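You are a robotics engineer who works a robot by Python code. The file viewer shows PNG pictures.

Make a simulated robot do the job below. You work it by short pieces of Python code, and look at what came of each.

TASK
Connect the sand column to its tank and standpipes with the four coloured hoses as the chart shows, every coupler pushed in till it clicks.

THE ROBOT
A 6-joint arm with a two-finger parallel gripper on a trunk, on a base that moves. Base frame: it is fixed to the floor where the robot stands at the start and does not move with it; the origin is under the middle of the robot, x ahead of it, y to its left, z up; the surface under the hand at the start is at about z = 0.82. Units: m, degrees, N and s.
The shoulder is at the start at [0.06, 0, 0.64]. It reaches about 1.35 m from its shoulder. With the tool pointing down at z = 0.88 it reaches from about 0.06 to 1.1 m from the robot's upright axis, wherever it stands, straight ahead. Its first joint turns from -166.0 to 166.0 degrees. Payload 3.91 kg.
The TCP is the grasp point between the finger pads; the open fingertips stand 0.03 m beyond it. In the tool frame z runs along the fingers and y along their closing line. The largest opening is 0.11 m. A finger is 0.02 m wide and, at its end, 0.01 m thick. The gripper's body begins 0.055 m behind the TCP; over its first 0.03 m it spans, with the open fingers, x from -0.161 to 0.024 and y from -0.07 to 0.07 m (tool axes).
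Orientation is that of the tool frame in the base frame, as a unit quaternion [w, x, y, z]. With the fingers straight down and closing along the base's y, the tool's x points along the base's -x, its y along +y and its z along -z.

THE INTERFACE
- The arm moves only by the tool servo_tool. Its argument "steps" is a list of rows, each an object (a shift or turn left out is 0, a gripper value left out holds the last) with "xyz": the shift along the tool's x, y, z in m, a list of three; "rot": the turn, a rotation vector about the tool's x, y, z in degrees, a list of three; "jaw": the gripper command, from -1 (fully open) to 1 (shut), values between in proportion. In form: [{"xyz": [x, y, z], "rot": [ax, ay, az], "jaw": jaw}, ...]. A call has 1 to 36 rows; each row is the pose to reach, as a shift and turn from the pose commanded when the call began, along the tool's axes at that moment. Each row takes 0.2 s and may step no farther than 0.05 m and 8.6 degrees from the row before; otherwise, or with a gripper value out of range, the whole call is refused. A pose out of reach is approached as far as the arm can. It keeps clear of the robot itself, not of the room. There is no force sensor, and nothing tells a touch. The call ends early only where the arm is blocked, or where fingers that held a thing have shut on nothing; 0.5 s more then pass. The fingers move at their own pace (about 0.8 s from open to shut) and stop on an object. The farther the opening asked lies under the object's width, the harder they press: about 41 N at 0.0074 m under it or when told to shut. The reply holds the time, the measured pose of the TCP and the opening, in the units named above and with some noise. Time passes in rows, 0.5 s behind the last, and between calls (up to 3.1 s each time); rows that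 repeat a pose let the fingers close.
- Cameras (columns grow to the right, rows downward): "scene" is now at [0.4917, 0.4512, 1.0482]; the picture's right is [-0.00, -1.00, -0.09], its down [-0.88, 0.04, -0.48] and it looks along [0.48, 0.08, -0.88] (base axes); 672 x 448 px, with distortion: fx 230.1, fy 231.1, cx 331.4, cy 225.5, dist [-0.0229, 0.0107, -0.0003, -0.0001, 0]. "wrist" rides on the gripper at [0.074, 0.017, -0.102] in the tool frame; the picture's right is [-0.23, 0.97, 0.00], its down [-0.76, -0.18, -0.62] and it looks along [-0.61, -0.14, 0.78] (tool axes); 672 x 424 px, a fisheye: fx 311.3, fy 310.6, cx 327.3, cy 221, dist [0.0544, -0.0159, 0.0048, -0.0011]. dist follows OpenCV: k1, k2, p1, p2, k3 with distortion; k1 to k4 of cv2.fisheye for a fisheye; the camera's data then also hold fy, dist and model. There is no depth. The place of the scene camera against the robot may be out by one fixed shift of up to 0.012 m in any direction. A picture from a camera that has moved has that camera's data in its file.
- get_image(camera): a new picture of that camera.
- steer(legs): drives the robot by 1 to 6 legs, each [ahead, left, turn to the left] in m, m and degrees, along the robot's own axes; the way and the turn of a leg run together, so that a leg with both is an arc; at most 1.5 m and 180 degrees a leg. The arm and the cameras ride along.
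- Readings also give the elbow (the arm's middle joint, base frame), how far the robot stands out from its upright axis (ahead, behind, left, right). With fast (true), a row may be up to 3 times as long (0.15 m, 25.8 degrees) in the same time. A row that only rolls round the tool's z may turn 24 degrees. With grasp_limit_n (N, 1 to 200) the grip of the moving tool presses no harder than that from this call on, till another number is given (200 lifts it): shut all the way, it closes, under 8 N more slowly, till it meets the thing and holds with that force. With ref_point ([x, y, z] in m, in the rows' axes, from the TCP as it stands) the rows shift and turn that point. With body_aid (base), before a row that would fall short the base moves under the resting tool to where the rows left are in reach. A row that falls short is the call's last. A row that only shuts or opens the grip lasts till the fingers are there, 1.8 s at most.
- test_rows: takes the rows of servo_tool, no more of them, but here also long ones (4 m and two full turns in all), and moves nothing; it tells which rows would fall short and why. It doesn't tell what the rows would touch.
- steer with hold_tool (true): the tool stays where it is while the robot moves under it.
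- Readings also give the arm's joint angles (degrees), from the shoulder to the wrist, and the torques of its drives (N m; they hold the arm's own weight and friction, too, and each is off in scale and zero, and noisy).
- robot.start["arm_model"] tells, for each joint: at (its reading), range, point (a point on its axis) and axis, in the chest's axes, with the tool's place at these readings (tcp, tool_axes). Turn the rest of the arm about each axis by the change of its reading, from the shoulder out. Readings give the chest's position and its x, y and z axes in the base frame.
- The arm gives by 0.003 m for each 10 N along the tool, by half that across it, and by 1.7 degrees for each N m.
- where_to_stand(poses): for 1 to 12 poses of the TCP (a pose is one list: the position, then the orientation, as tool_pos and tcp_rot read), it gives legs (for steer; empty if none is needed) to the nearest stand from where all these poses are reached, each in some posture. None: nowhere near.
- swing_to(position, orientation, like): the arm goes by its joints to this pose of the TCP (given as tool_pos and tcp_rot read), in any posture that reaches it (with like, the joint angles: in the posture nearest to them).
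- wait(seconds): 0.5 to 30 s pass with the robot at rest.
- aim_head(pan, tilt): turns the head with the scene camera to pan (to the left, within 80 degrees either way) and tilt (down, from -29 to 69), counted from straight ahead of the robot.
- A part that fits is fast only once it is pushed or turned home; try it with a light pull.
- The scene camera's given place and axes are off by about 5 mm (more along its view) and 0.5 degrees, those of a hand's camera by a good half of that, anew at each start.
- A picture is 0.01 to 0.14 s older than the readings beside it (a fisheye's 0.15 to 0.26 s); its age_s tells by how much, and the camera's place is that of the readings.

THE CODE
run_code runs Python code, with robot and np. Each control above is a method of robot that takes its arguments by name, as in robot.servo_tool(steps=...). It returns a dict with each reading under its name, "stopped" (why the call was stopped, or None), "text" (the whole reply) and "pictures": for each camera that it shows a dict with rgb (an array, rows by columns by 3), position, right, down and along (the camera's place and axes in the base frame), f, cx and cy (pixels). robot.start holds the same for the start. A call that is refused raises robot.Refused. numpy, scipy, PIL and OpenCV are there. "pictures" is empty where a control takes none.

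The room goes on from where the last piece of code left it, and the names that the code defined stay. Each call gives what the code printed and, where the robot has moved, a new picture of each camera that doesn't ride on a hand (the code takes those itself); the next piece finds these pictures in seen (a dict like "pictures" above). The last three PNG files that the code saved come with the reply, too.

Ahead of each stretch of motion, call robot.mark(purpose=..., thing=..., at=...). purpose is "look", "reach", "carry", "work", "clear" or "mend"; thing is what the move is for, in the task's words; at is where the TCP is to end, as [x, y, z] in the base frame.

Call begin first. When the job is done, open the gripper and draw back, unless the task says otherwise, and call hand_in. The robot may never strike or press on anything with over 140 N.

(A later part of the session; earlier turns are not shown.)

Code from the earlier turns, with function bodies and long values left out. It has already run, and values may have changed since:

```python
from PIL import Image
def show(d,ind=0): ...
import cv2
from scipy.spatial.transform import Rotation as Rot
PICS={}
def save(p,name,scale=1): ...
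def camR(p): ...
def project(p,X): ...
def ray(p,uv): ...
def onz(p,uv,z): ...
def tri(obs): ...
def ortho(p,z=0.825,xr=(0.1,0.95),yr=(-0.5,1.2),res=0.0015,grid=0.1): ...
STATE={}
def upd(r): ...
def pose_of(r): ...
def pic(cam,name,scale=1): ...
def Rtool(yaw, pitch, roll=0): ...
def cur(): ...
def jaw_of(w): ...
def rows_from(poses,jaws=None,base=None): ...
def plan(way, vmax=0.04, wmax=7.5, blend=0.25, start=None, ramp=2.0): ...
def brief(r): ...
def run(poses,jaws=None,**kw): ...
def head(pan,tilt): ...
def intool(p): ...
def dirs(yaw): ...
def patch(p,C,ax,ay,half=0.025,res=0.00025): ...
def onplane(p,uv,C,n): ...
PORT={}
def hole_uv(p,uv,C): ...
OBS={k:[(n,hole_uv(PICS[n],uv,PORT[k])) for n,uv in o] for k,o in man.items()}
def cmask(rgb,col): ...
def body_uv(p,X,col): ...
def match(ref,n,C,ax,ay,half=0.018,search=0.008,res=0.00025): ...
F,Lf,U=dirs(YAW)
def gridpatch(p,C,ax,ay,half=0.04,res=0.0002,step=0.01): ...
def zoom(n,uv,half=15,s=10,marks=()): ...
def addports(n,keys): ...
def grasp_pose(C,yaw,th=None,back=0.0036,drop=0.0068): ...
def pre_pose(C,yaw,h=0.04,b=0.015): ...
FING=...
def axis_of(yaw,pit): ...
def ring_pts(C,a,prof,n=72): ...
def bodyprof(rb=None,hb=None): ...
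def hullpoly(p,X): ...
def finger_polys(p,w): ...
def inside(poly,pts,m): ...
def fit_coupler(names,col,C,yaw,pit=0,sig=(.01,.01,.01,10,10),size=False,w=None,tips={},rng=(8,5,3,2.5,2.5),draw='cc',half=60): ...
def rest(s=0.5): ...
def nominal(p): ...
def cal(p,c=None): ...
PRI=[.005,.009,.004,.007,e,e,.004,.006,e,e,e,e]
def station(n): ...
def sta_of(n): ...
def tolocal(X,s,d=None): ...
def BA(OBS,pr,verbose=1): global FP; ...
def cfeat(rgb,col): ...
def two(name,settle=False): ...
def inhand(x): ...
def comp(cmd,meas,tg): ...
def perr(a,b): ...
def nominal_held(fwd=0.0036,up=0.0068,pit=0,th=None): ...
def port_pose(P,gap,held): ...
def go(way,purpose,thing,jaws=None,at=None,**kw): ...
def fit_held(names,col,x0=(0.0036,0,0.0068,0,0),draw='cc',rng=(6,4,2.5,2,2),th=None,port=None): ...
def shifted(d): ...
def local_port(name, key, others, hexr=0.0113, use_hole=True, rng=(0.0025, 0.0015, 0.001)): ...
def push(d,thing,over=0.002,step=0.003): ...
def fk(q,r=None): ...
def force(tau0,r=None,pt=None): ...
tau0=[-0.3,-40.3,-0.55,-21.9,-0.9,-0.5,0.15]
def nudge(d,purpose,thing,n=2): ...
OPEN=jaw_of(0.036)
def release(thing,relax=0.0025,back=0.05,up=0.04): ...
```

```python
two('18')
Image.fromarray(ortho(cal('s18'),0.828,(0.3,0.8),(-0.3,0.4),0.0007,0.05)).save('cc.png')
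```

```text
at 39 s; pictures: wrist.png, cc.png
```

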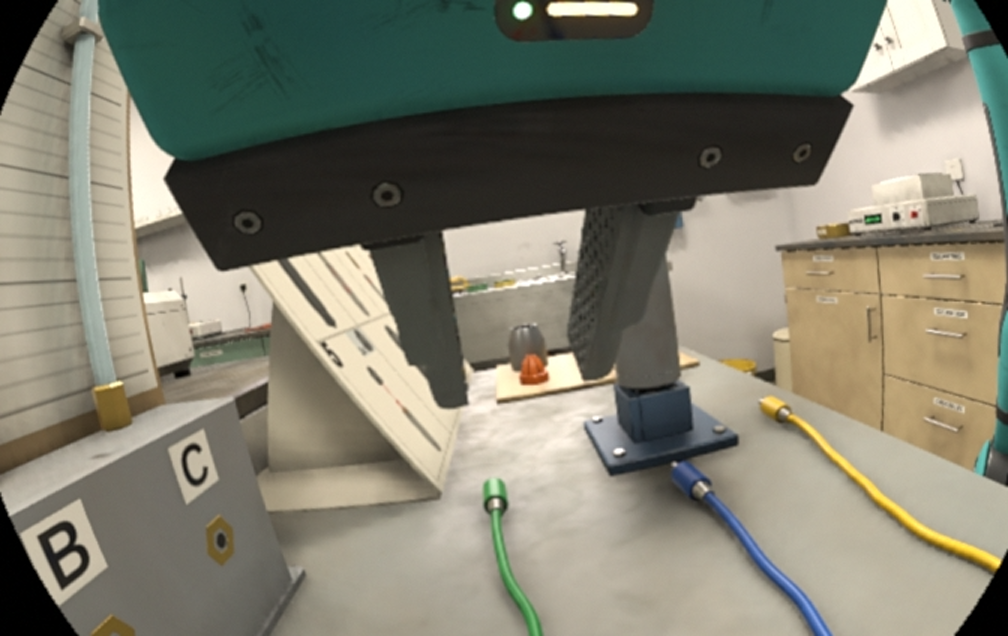

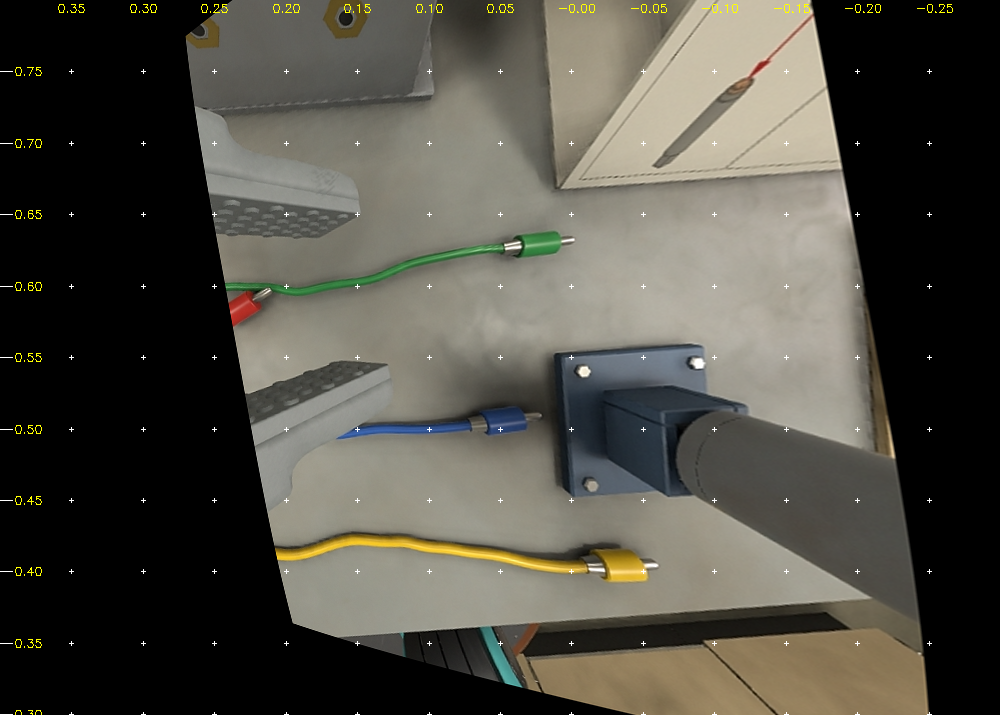

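```python
addports('s18',['C']); addports('w18',['C'])
FING+=[('s18',(-1,1,0.036),(252.0,283.0)),('s18',(-1,-1,0.036),(390.5,283.5))]
PT=BA(OBS,PRI,1)
for k in PORT: PORT[k]=PT[k]
xb=fit_coupler(['s18','w18'],'blue',np.array([0.506,0.047,0.828]),-83,rng=(4,3,2.5,2.5),draw=None)
xy=fit_coupler(['s18','w18'],'yellow',np.array([0.404,-0.033,0.828]),-89,rng=(4,3,2.5,2.5),draw=None)
x=fit_coupler(['s18','w18'],'green',np.array([0.629,0.024,0.828]),-82,rng=(4,3,2.5,2.5),half=40)
```

```text
sta s0 [ 0.5  0.6  0.1  0.5 -0.3 -1. ]
sta s5 [ 0.4  0.3 -0.5  0.9  0.2  0.1]
sta s8 [0.1 0.3 0.2 0.  0.2 1.5]
sta s11a [ 1.1  0.1 -1.2  0.2  0.1  2. ]
sta s18 [-2.1 -1.3  1.3 -0.3 -0.1 -0.5]
scene [ 4.2 -1.7  0.7 -0.4  3.1 -1.7 -0.2  0.7 -0.5  1.5 -4.  -5.8  0.   0.  -0.   0.  -0.  -0. ] 
wrist [ 1.3 -0.7 -2.8  3.4  3.8 -5.   0.   0.  -0.   0.   0.   0.  -0.   0.  -0.   0.  -0.   0. ] [0.0095 0.0296 0.0006] cost 75.1
fingers [-0.5  0.1 -0.1  0.4  0.1 -0.2  0.1 -0.1  0.1 -0.5  0.1  0.2 -0.4 -0.6 -0.4 -1.9  0.1 -0.2 -0.1 -0.6  0.6 -0.5 -0.7  1.4 -0.4 -0.7 -0.2  0.4  0.7 -0.4  0.1  0.3 -0.6  0.  -1.4  1.4 -0.6  0.3 -0.9
 -0.1]
INLET [0.6967 0.5898 1.1104] s5(0.2,0.1) s6(0.1,-0.1) w5(0.3,-0.1)
TOP [0.6977 0.59   1.0305] s5(0.1,0.1) s6(0.1,0.1) w5(0.2,-0.1) s2(-0.0,-0.0) s7(-0.0,-0.1)
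MIDDLE [0.6981 0.5901 0.9604] s5(0.1,-0.0) s6(0.0,0.1) w5(0.2,-0.2) s2(0.1,0.1) s0(-0.2,-0.2) s4(0.2,-0.1) s7(0.0,0.0)
BOTTOM [0.6981 0.5901 0.8906] s6(0.1,0.1) w5(0.1,-0.0) s2(0.1,0.2) s0(-0.1,-0.1) s4(0.2,-0.1) s7(0.1,0.1) w8(0.0,0.0) s11a(0.2,0.3) s11(-0.3,-0.3)
TANK [0.6783 0.8584 0.8912] s6(-0.2,-0.0) w5(-0.4,0.1) s2(0.0,-0.1) w0(-0.1,0.0) s7(-0.2,0.1) w11(0.0,-0.1)
A [0.7199 0.3059 0.8798] s0(-0.0,-0.1) s1(0.1,0.1) s6(-0.0,0.2) w5(0.1,-0.1) s4(0.0,-0.1) s7(-0.1,0.1) w11(-0.0,-0.0)
B [0.7256 0.2308 0.8796] s0(-0.1,-0.1) s1(0.0,0.0) s6(0.0,0.0) w5(-0.1,0.1) s4(-0.1,-0.0) s7(0.1,0.0) w11(-0.1,-0.0)
C [0.7297 0.1571 0.8804] s0(0.1,-0.1) s1(-0.2,0.0) s6(-0.1,0.1) w5(0.0,0.1) s4(0.0,0.0) s7(0.0,0.0) s18(0.3,0.0) w18(0.5,0.2)
gL [0.5735 0.4987 0.8287] s0(-0.3,0.4) s2(-0.7,-0.6) s4(0.4,-0.6) s6(0.0,0.1) w5(0.4,0.0) s8(-0.5,0.5) w8(0.2,-0.3)
fit blue [0.5065 0.0504 0.8299] yaw -87.6 pitch -9.2  sd [0.0004 0.0007 0.0008 2.1546 3.0992] n [53, 35] cost 10.5
fit yellow [ 0.4032 -0.0336  0.8264] yaw -93.0 pitch -4.1  sd [0.0015 0.0015 0.0015 3.8787 3.6467] n [50, 26] cost 10.0
fit green [0.6284 0.0272 0.8289] yaw -83.2 pitch -2.3  sd [0.0004 0.0012 0.0018 1.6507 6.8524] n [48, 28] cost 8.3
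at 39 s; pictures: cc.png
```

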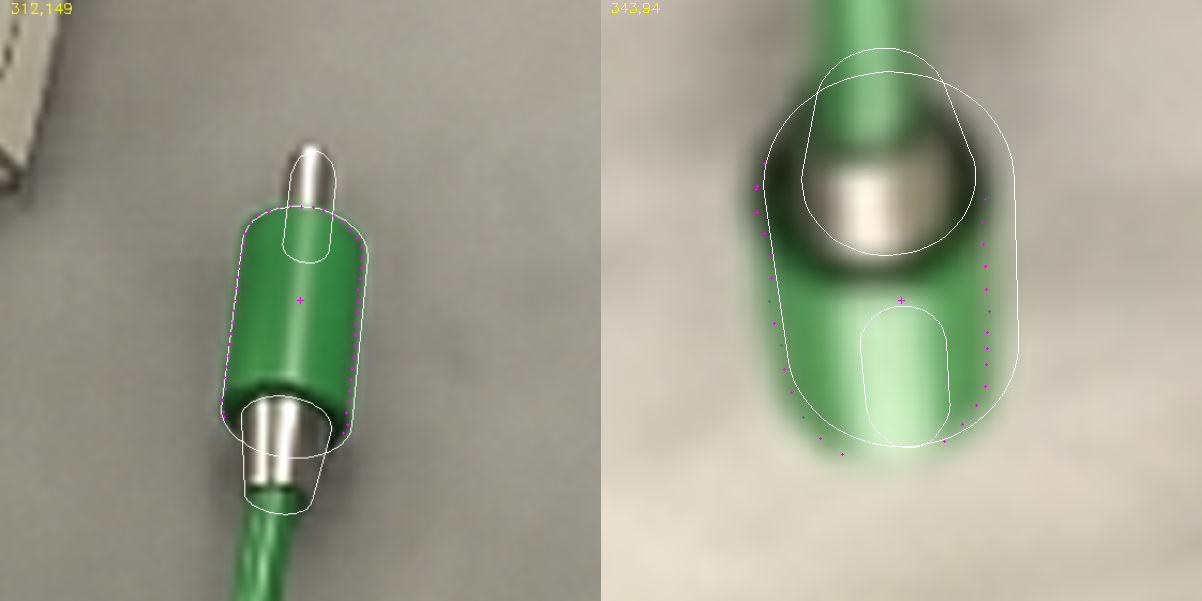

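```python
OBS['C']=[o for o in OBS['C'] if o[0]!='w18']
def reach_down(C,yaw,thing,hover=0.005,via=(),th=None,jaws=None,**kw):
    g=grasp_pose(C,yaw,th); f=dirs(yaw)[0]
    kw.setdefault('vmax',0.028); kw.setdefault('ramp',2.5)
    go(list(via)+[(g[0]+U*0.05-f*0.02,g[1]),(g[0]+U*hover,g[1])],'reach',thing,at=g[0],jaws=jaws,**kw)
C=np.array([0.6287,0.0258,0.828])
reach_down(C,-82.5,'green hose, right coupler')
two('19',True)
x=fit_coupler(['s19','w19'],'green',C,-82.5,rng=(8,5,3,2.5,2.5),half=75); inhand(x)
```

```text
t 41.6 pos [0.6238, 0.0411, 0.8514] rot [0.304, 0.601, 0.688, -0.271] open 0.036 stopped None
  q [-19.5, 3.3, 0.0, 117.3, -47.9, 78.2, 120.4] tau [0.02, -27.09, -0.25, -19.33, -1.14, 0.22, 0.07] out [0.677, 0.305, 0.305, 0.305] head [0.1, 30.0]
  rows 9 err (array([-2.4, -3.7, -2.3]), array([-0.11,  0.42,  0.03]))
t 42.1 pos [0.6238, 0.0406, 0.8513] rot [0.304, 0.601, 0.688, -0.271] open 0.036 stopped None
  q [-19.4, 3.3, 0.0, 117.3, -47.9, 78.1, 120.4] tau [-0.53, -27.27, -1.05, -20.03, -1.01, 0.3, 0.08] out [0.677, 0.305, 0.305, 0.305] head [0.1, 30.0]
fit green [0.629  0.0263 0.8274] yaw -83.0 pitch 1.9  sd [0.     0.0001 0.0002 0.2218 0.7548] n [200, 53] cost 17.0
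centre from pad corner fwd,left,up (mm) [-0.8  3.4  3.7] yaw,pitch in hand [-0.6  1.9]
at 42 s; pictures: scene, wrist.png, cc.png
```

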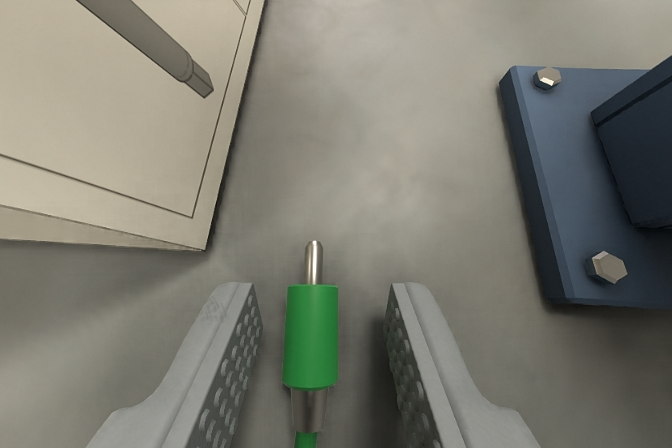

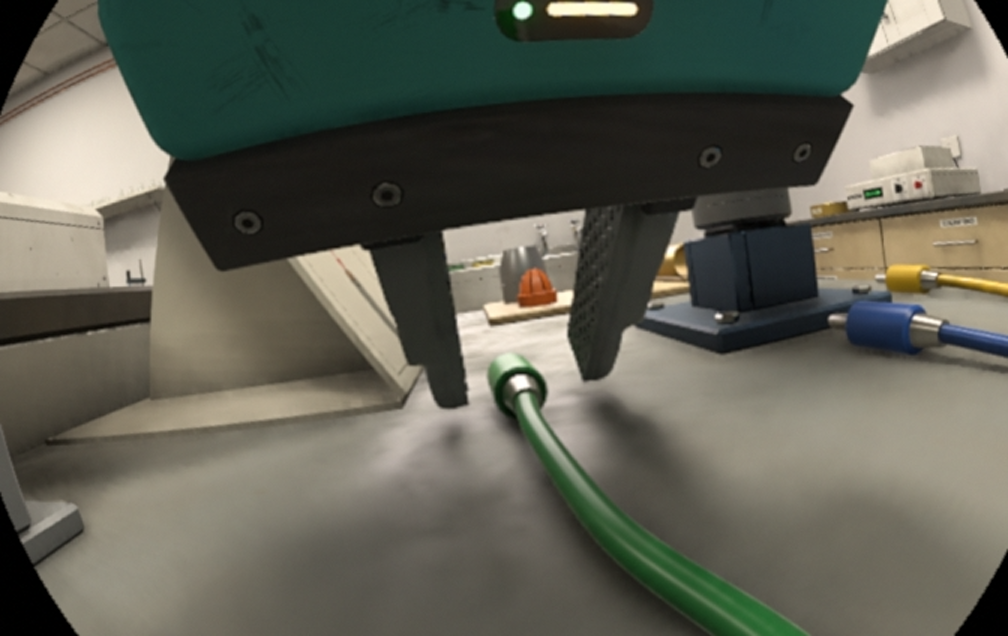

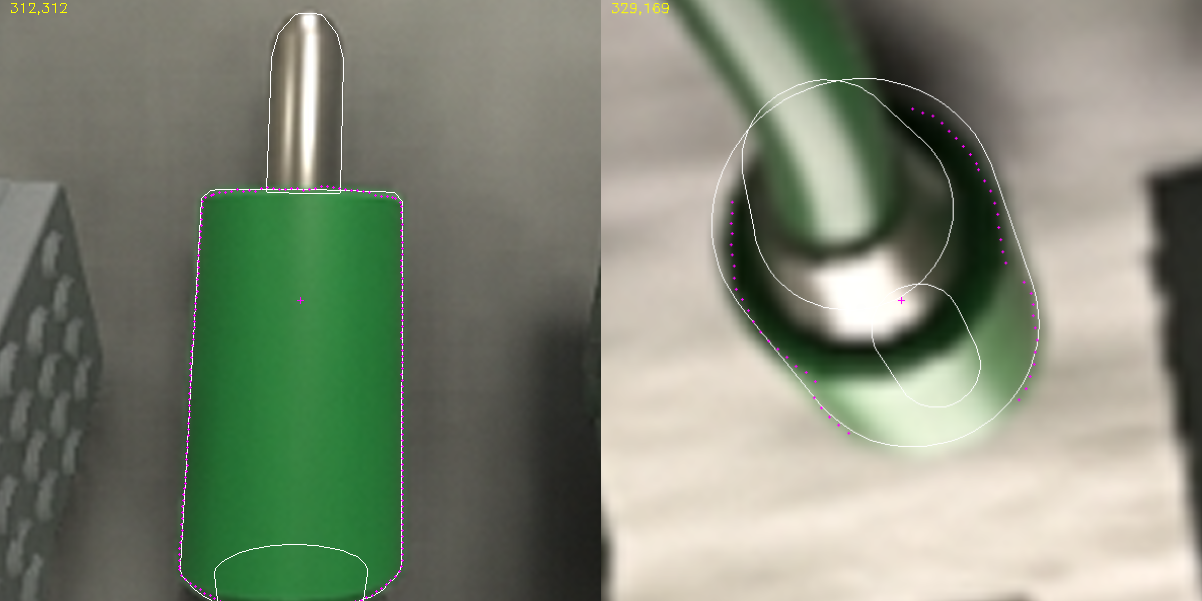

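```python
CMD={'p':cur(),'log':[]}
def cmd_est():
    L=CMD['log'][-8:]; p,R=CMD['p']
    if not L: return p,R
    w=0.8**np.arange(len(L))[::-1]
    M=Rot.from_matrix([m[1]@c[1].T for c,m in L]).mean(w).as_matrix()
    t=np.average([m[0]-M@c[0] for c,m in L],axis=0,weights=w)
    return M@p+t,M@R
def logfree(): CMD['log'].append((CMD['p'],cur()))
logfree()
def run(poses,jaws=None,base=None,**kw):
    assert len(poses)<=36,len(poses)
    rows=rows_from(poses,jaws,base); r=upd(robot.servo_tool(steps=rows,**kw)); brief(r)
    p,R=CMD['p']; CMD['p']=(p+R@np.array(rows[-1]['xyz']),R@Rot.from_rotvec(rows[-1]['rot'],degrees=True).as_matrix())
    if r['stopped']: raise RuntimeError(r['text'])
    return r
def go(way,purpose,thing,jaws=None,at=None,settle=True,pre=(),**kw):
    base=cmd_est(); kw.setdefault('ramp',2.5)
    ps=[p for p,_ in pre]+plan(way,start=pre[-1][0] if pre else base,**kw); t=robot.test_rows(steps=rows_from(ps,base=base))['text']
    if not t.startswith('every'): print(len(ps),t); raise RuntimeError('not in reach')
    robot.mark(purpose=purpose,thing=thing,at=[float(v) for v in (way[-1][0] if at is None else at)])
    r=run(ps,[j for _,j in pre]+[jaws]*(len(ps)-len(pre)),base)
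    if settle: upd(robot.wait(seconds=0.5)); logfree()
    print('  rows',len(ps),'err',perr(cur(),way[-1])); return r
def grip(C,yaw,thing,th=None,**kw):
    g=grasp_pose(C,yaw,th,**kw); p0,_=cur()
    robot.mark(purpose='reach',thing=thing,at=g[0].tolist())
    run([((p0*0.3+g[0]*0.7),g[1]),g,g],[None,jaw_of(0.026),1]); print('  err',perr(cur(),g))
grip(np.array([0.629,0.0263,0.828]),-82.8,'green hose, right coupler')
two('20')
HELD,xh=fit_held(['s20','w20'],'green')
```

```text
t 43.3 pos [0.6273, 0.0469, 0.8491] rot [0.305, 0.606, 0.684, -0.27] open 0.0144 stopped None
  q [-19.9, 3.8, 0.0, 116.9, -47.8, 78.4, 121.4] tau [-0.73, -27.01, -0.49, -18.71, -0.85, 0.32, 0.13] out [0.679, 0.305, 0.305, 0.305] head [0.1, 30.0]
  err (array([0.7, 1.5, 0.4]), array([-0.05, -0.02, -0.27]))
held fwd,left,up mm, pitch,yaw [4.3 0.  5.6 0.  0.3] sd [0.07 0.09 0.15 1.02 0.4 ] n [125, 27] cost 9.5
at 43 s; pictures: scene, wrist.png, cc.png
```

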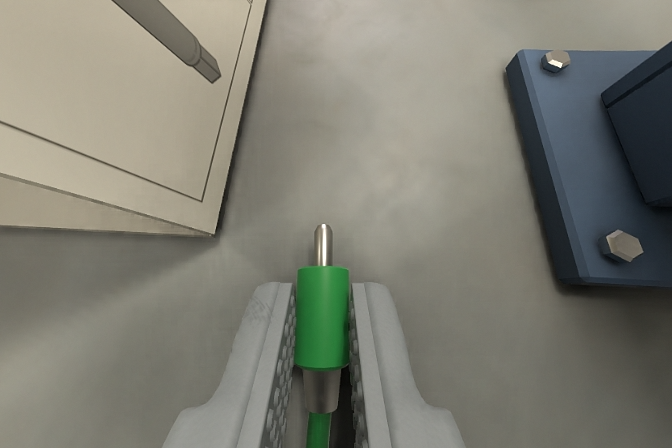

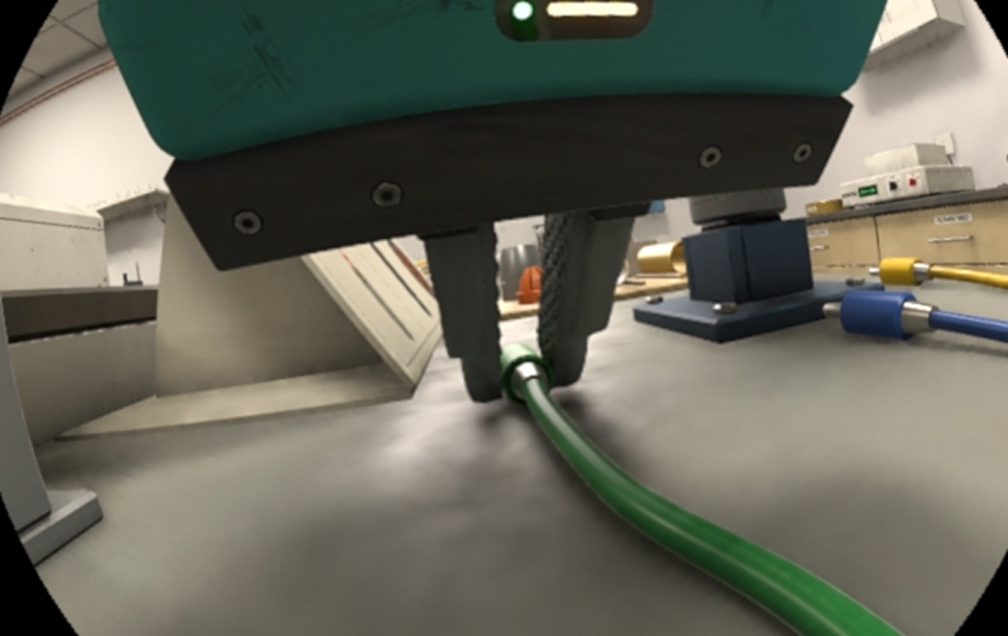

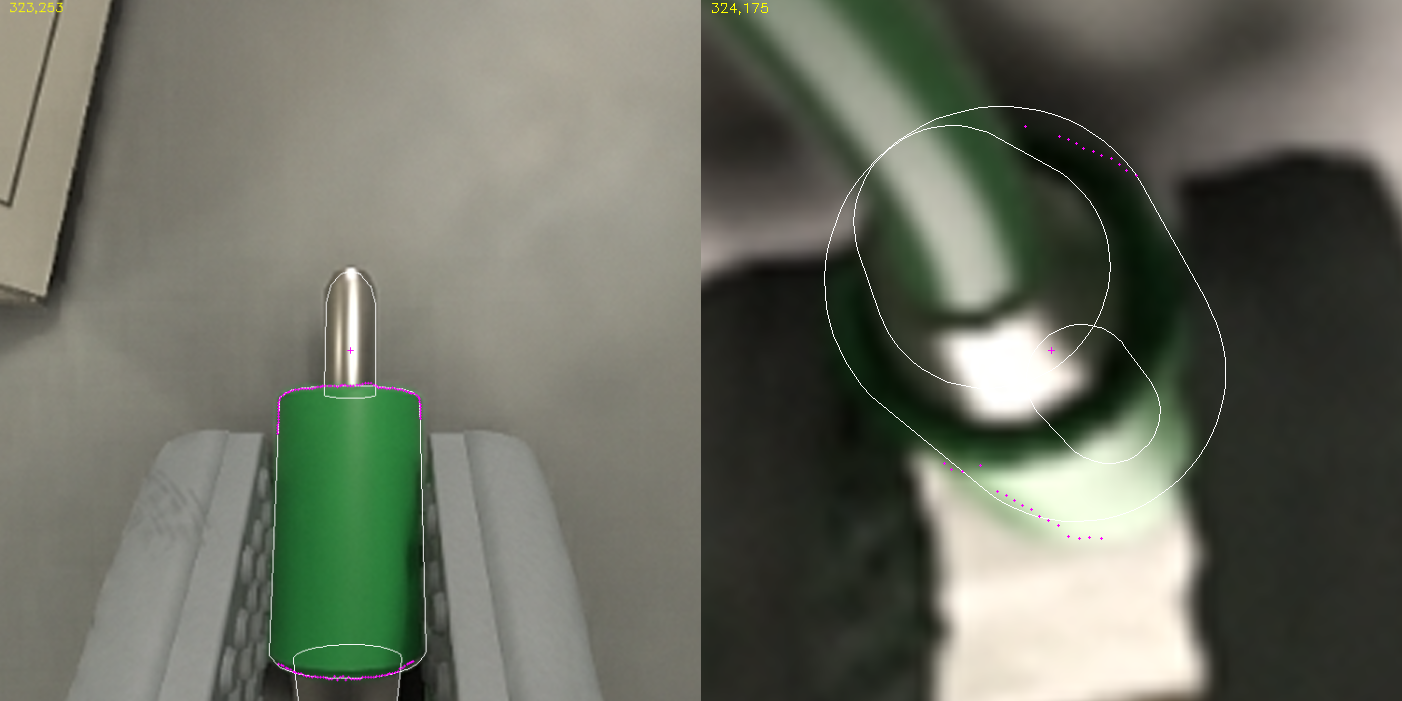

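```python
def carry(key,thing,via=(),gap=0.007,lift=0.045,**kw):
    p0,Rc=cur(); tg=port_pose(PORT[key],gap,HELD); pre=port_pose(PORT[key],gap+0.03,HELD)
    kw.setdefault('vmax',0.028)
    go([(p0+U*lift,Rc)]+list(via)+[pre,tg],'carry',thing,**kw)
HELD=nominal_held(0.0044,0.0063)
carry('C','green hose, right coupler to C')
two('21')
Pl=local_port('21','C',['B','A'],rng=(0.004,0.002,0.001)); print(Pl)
HELD,xh=fit_held(['s21','w21'],'green',(0.0044,0,0.0063,0,0),port=Pl,rng=(3,2.5,2,1.5))
```

```text
t 47.2 pos [0.6761, 0.1534, 0.9044] rot [0.41, -0.03, 0.911, 0.015] open 0.0144 stopped None
  q [-17.2, -7.6, 0.0, 122.8, -30.4, 19.6, 37.9] tau [-0.12, -17.12, -0.53, -21.71, -0.3, -1.26, 0.13] out [0.706, 0.305, 0.305, 0.305] head [0.1, 30.0]
  rows 17 err (array([ 0.3, -0. ,  2.8]), array([ 0.24, -0.45, -0.35]))
station err [-0.1 -0.8 -0.1 -0.5  0.   1.4] hex resid mm mean -0.01 sd 0.40 n 42 [array([-1.1,  0.5]), array([-0.4,  0.1])]
[0.7296 0.1564 0.8803]
held fwd,left,up mm, pitch,yaw [ 4.   0.4  6.  -0.   0.2] sd [0.06 0.1  0.13 0.84 0.4 ] n [117, 31] cost 5.1
port from tip: ahead,left,up mm [ 6.8 -0.9 -3. ] axis yaw,pitch [-0.1  0.4]
at 48 s; pictures: scene, wrist.png, cc.png
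```

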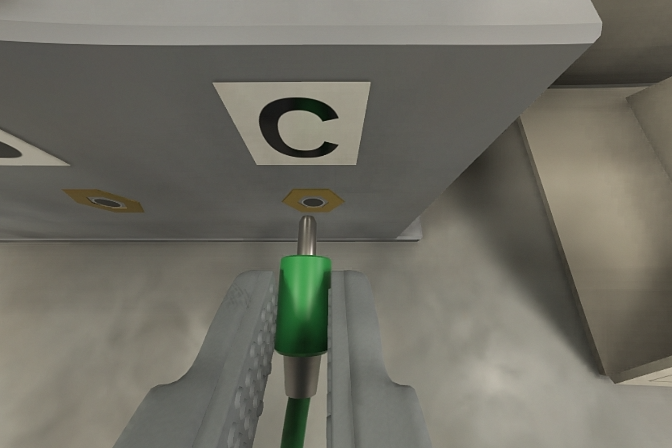

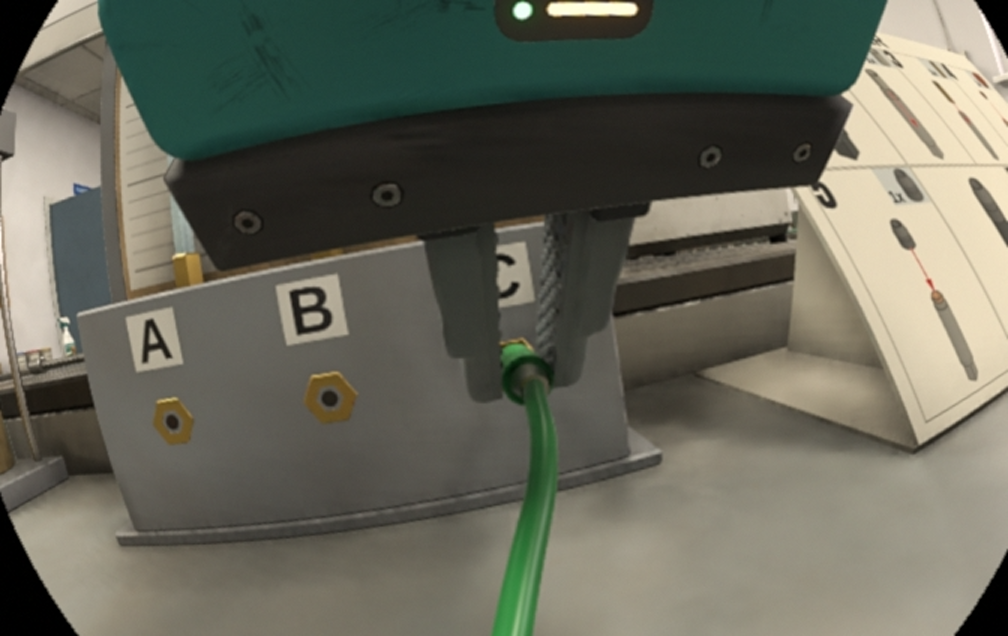

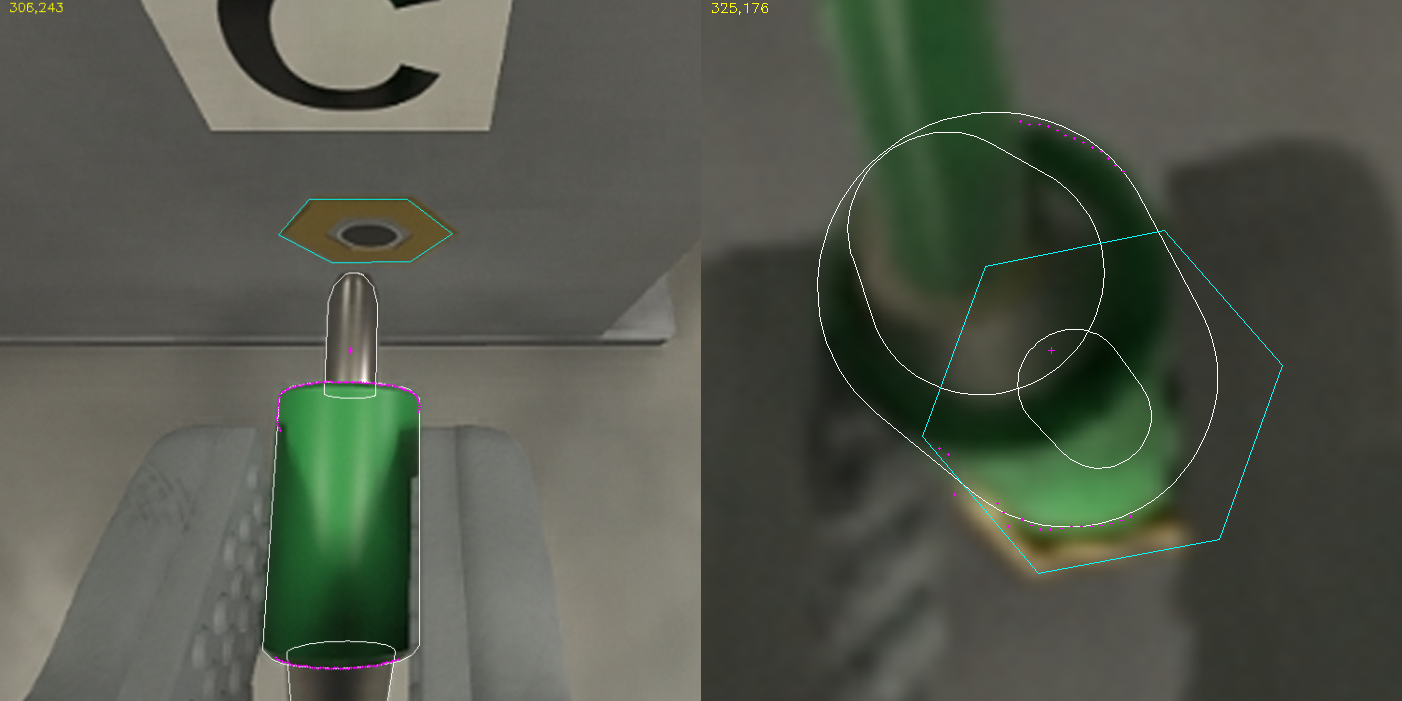

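```python
addports('s21',['C','B']); addports('w21',['A','B'])
tau0=STATE['r']['joint torques']
push((0.0068,-0.0011,-0.0032),'green coupler into C',over=0.005); force(tau0)
two('22'); Image.fromarray(np.hstack([zoom('s22',(308,290),110,3),cv2.resize(zoom('w22',(325,177),42,10),(661,661))])).save('cc.png')
```

```text
t 49.7 pos [0.6987, 0.1534, 0.9013] rot [0.405, -0.031, 0.914, 0.015] open 0.0144 stopped None
  q [-16.3, -5.2, 0.0, 120.8, -28.3, 19.2, 35.4] tau [2.73, -16.05, -0.81, -26.44, -0.78, -2.83, 0.07] out [0.728, 0.305, 0.305, 0.305] head [0.1, 30.0]
  short by ahead,left,up [-3.2 -0.3  0.1] [-0.12  0.66  0.21]
  force by hand ahead,left,up N [13.2 -2.2  0.9] resid [4.4]
at 50 s; pictures: scene, wrist.png, cc.png
```

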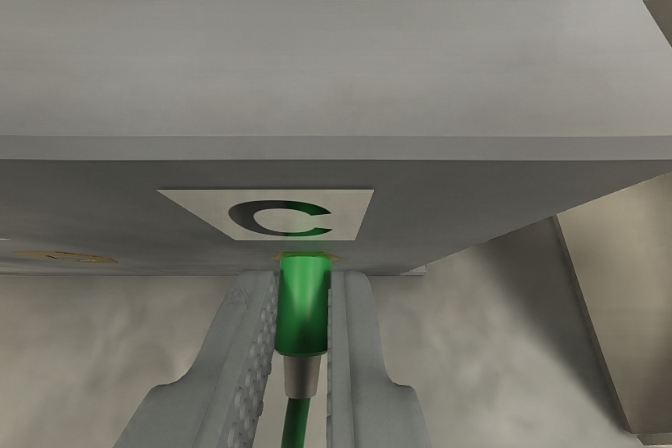

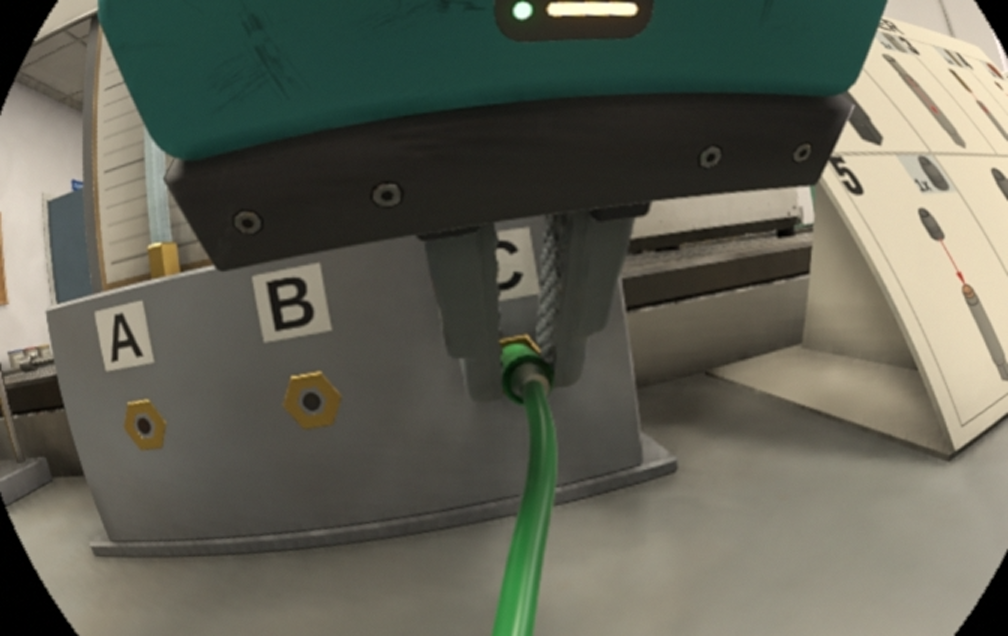

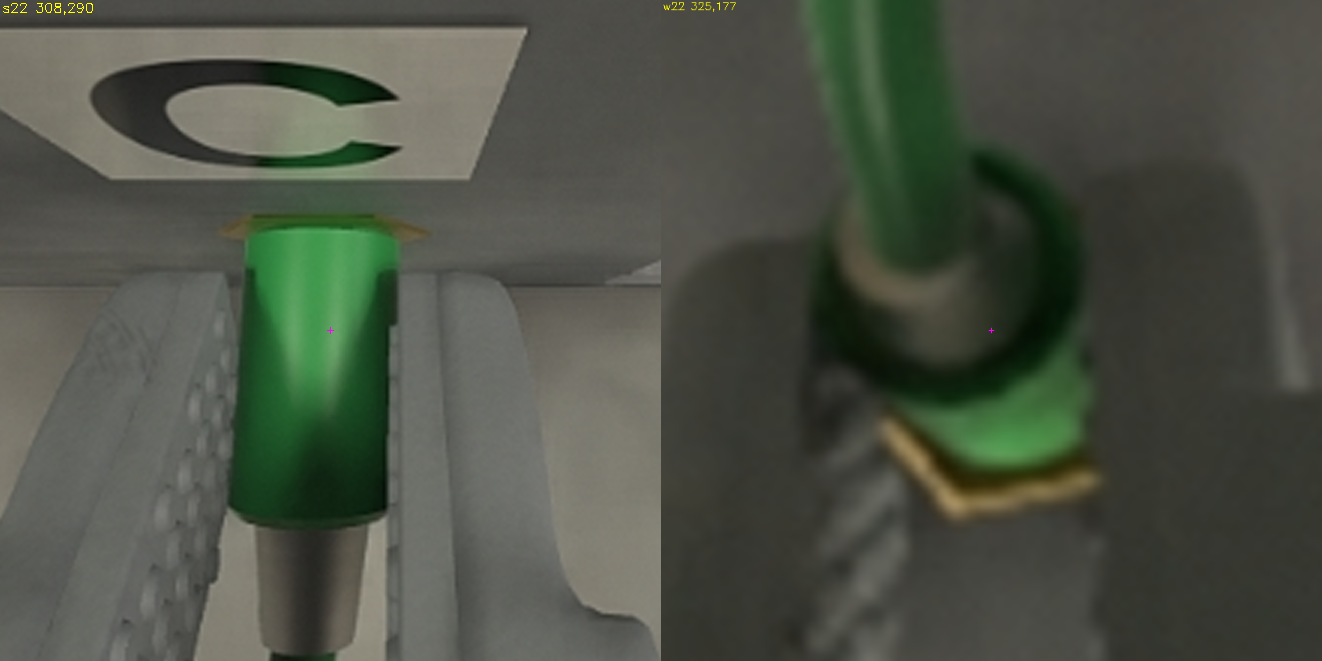

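```python
nudge((-0.0068,0,0),'work','light pull on the green coupler in C',3); force(tau0)
two('23')
Image.fromarray(np.hstack([zoom(n,(305,260),40,5) for n in('s22','s23')])).save('cc.png')
```

```text
t 50.5 pos [0.6985, 0.1535, 0.901] rot [0.409, -0.03, 0.912, 0.014] open 0.0144 stopped None
  q [-16.4, -5.4, 0.0, 121.1, -29.7, 18.9, 36.9] tau [-0.7, -18.67, -0.81, -20.31, 0.35, -1.03, -0.22] out [0.728, 0.305, 0.305, 0.305] head [0.1, 30.0]
  moved [-0.2  0.1 -0.3]
  force by hand ahead,left,up N [-2.8  1.4 -0.5] resid [28.6]
at 51 s; pictures: scene, wrist.png, cc.png
```

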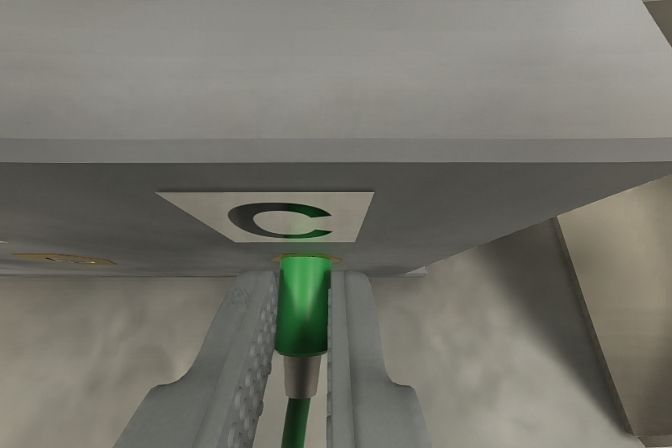

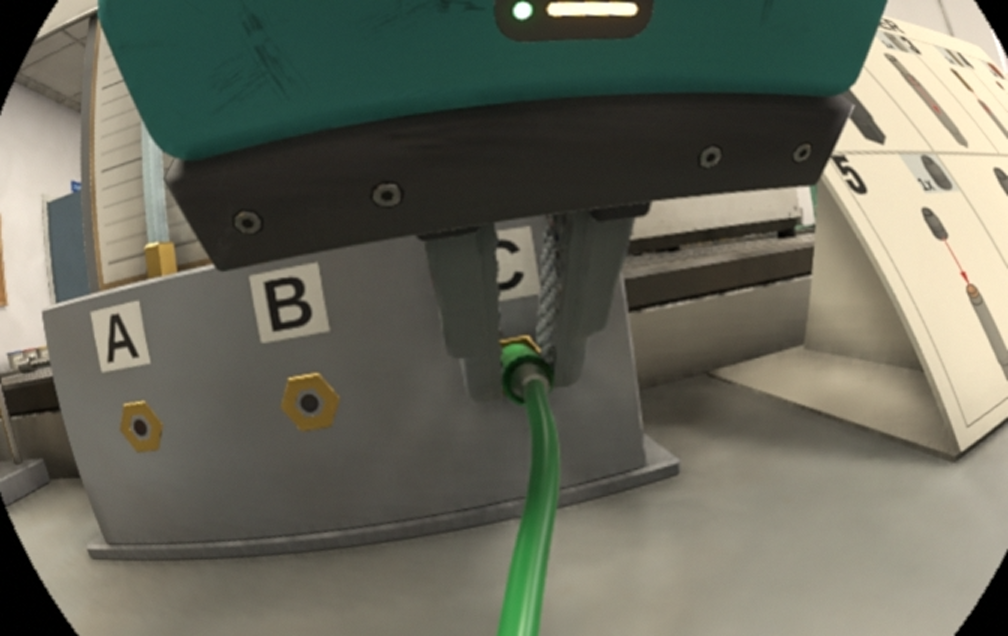

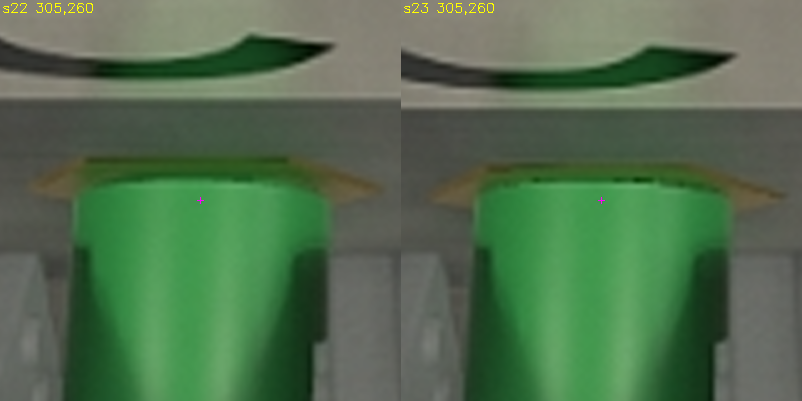

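```python
nudge((-0.002,0,0),'work','light pull on the green coupler in C',1); force(tau0)
two('24')
Image.fromarray(np.hstack([zoom(n,(305,260),40,5) for n in('s22','s23','s24')])).save('cc.png')
print(perr(cmd_est(),cur()))
```

```text
t 51.0 pos [0.6973, 0.1529, 0.899] rot [0.413, -0.03, 0.91, 0.016] open 0.0144 stopped None
  q [-16.5, -5.5, 0.0, 121.4, -31.2, 18.3, 38.4] tau [-2.15, -19.6, -0.59, -16.74, 0.92, 0.72, -0.38] out [0.727, 0.305, 0.305, 0.305] head [0.1, 30.0]
  moved [-1.2 -0.5 -2. ]
  force by hand ahead,left,up N [-14.3   1.4  -1.7] resid [48.3]
(array([-4.2,  0.4,  1. ]), array([-0.17,  0.56,  0.01]))
at 51 s; pictures: scene, wrist.png, cc.png
```

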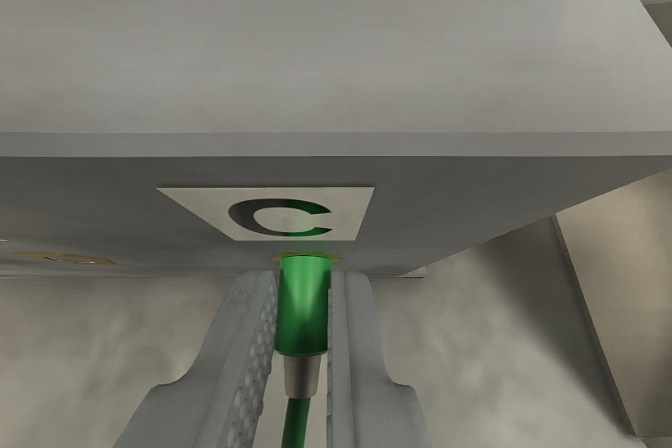

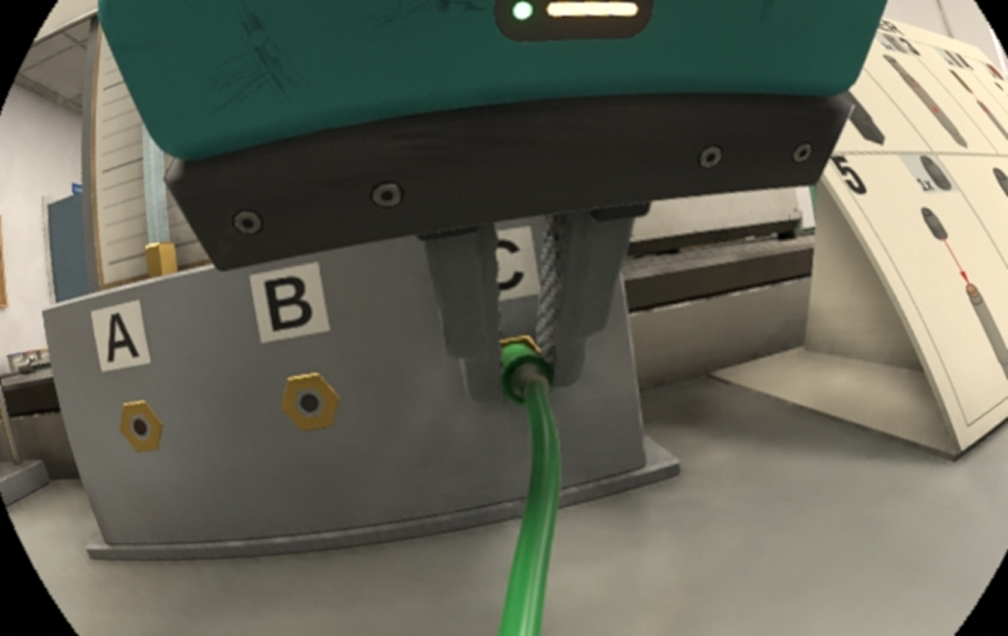

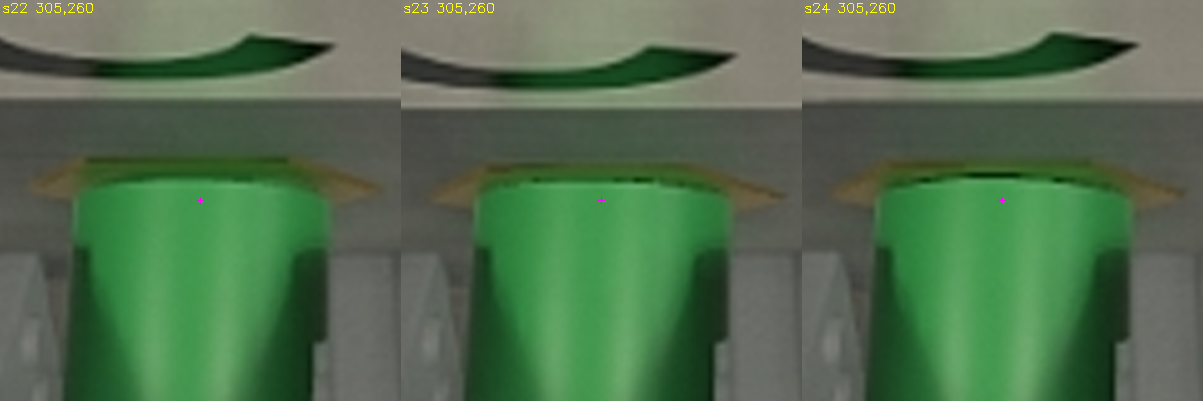

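```python
def release(thing,back=0.045,up=0.04):
    base=cmd_est(); p,R=cur(); a=(base[0]+F*((p-base[0])@F)*0.8,base[1]); b=(a[0]-F*back+U*up,a[1])
    ps=[a,a]+plan([b],start=a,vmax=0.03,ramp=1.5)
    robot.mark(purpose='clear',thing=thing,at=b[0].tolist()); run(ps,[1]+[OPEN]*(len(ps)-1),base)
release('green coupler in C')
two('25')
go([(np.array([0.555,0.285,0.95]),Rtool(-55,48))],'reach','red hose, right coupler')
two('26')
Image.fromarray(np.hstack([PICS['s25']['rgb'],cv2.resize(ortho(cal('s26'),0.828,(0.45,0.75),(0.0,0.45),0.00067,0.05),(672,448))])).save('cc.png')
```

```text
t 53.0 pos [0.6527, 0.1502, 0.9391] rot [0.408, -0.031, 0.912, 0.015] open 0.0366 stopped None
  q [-17.6, -11.0, 0.0, 122.0, -26.1, 23.7, 33.5] tau [-0.97, -14.6, -0.49, -22.15, -0.27, -1.12, 0.09] out [0.684, 0.305, 0.305, 0.305] head [0.1, 30.0]
t 55.7 pos [0.5555, 0.2857, 0.9501] rot [0.362, 0.42, 0.81, -0.19] open 0.0366 stopped None
  q [-45.3, 0.0, 0.0, 109.9, -47.5, 84.3, 111.5] tau [0.08, -23.83, -0.27, -21.62, -1.0, 0.18, 0.13] out [0.597, 0.305, 0.481, 0.305] head [0.1, 30.0]
  rows 11 err (array([0.6, 0.6, 0. ]), array([-0.35,  0.14, -0.07]))
at 56 s; pictures: scene, wrist.png, cc.png
```

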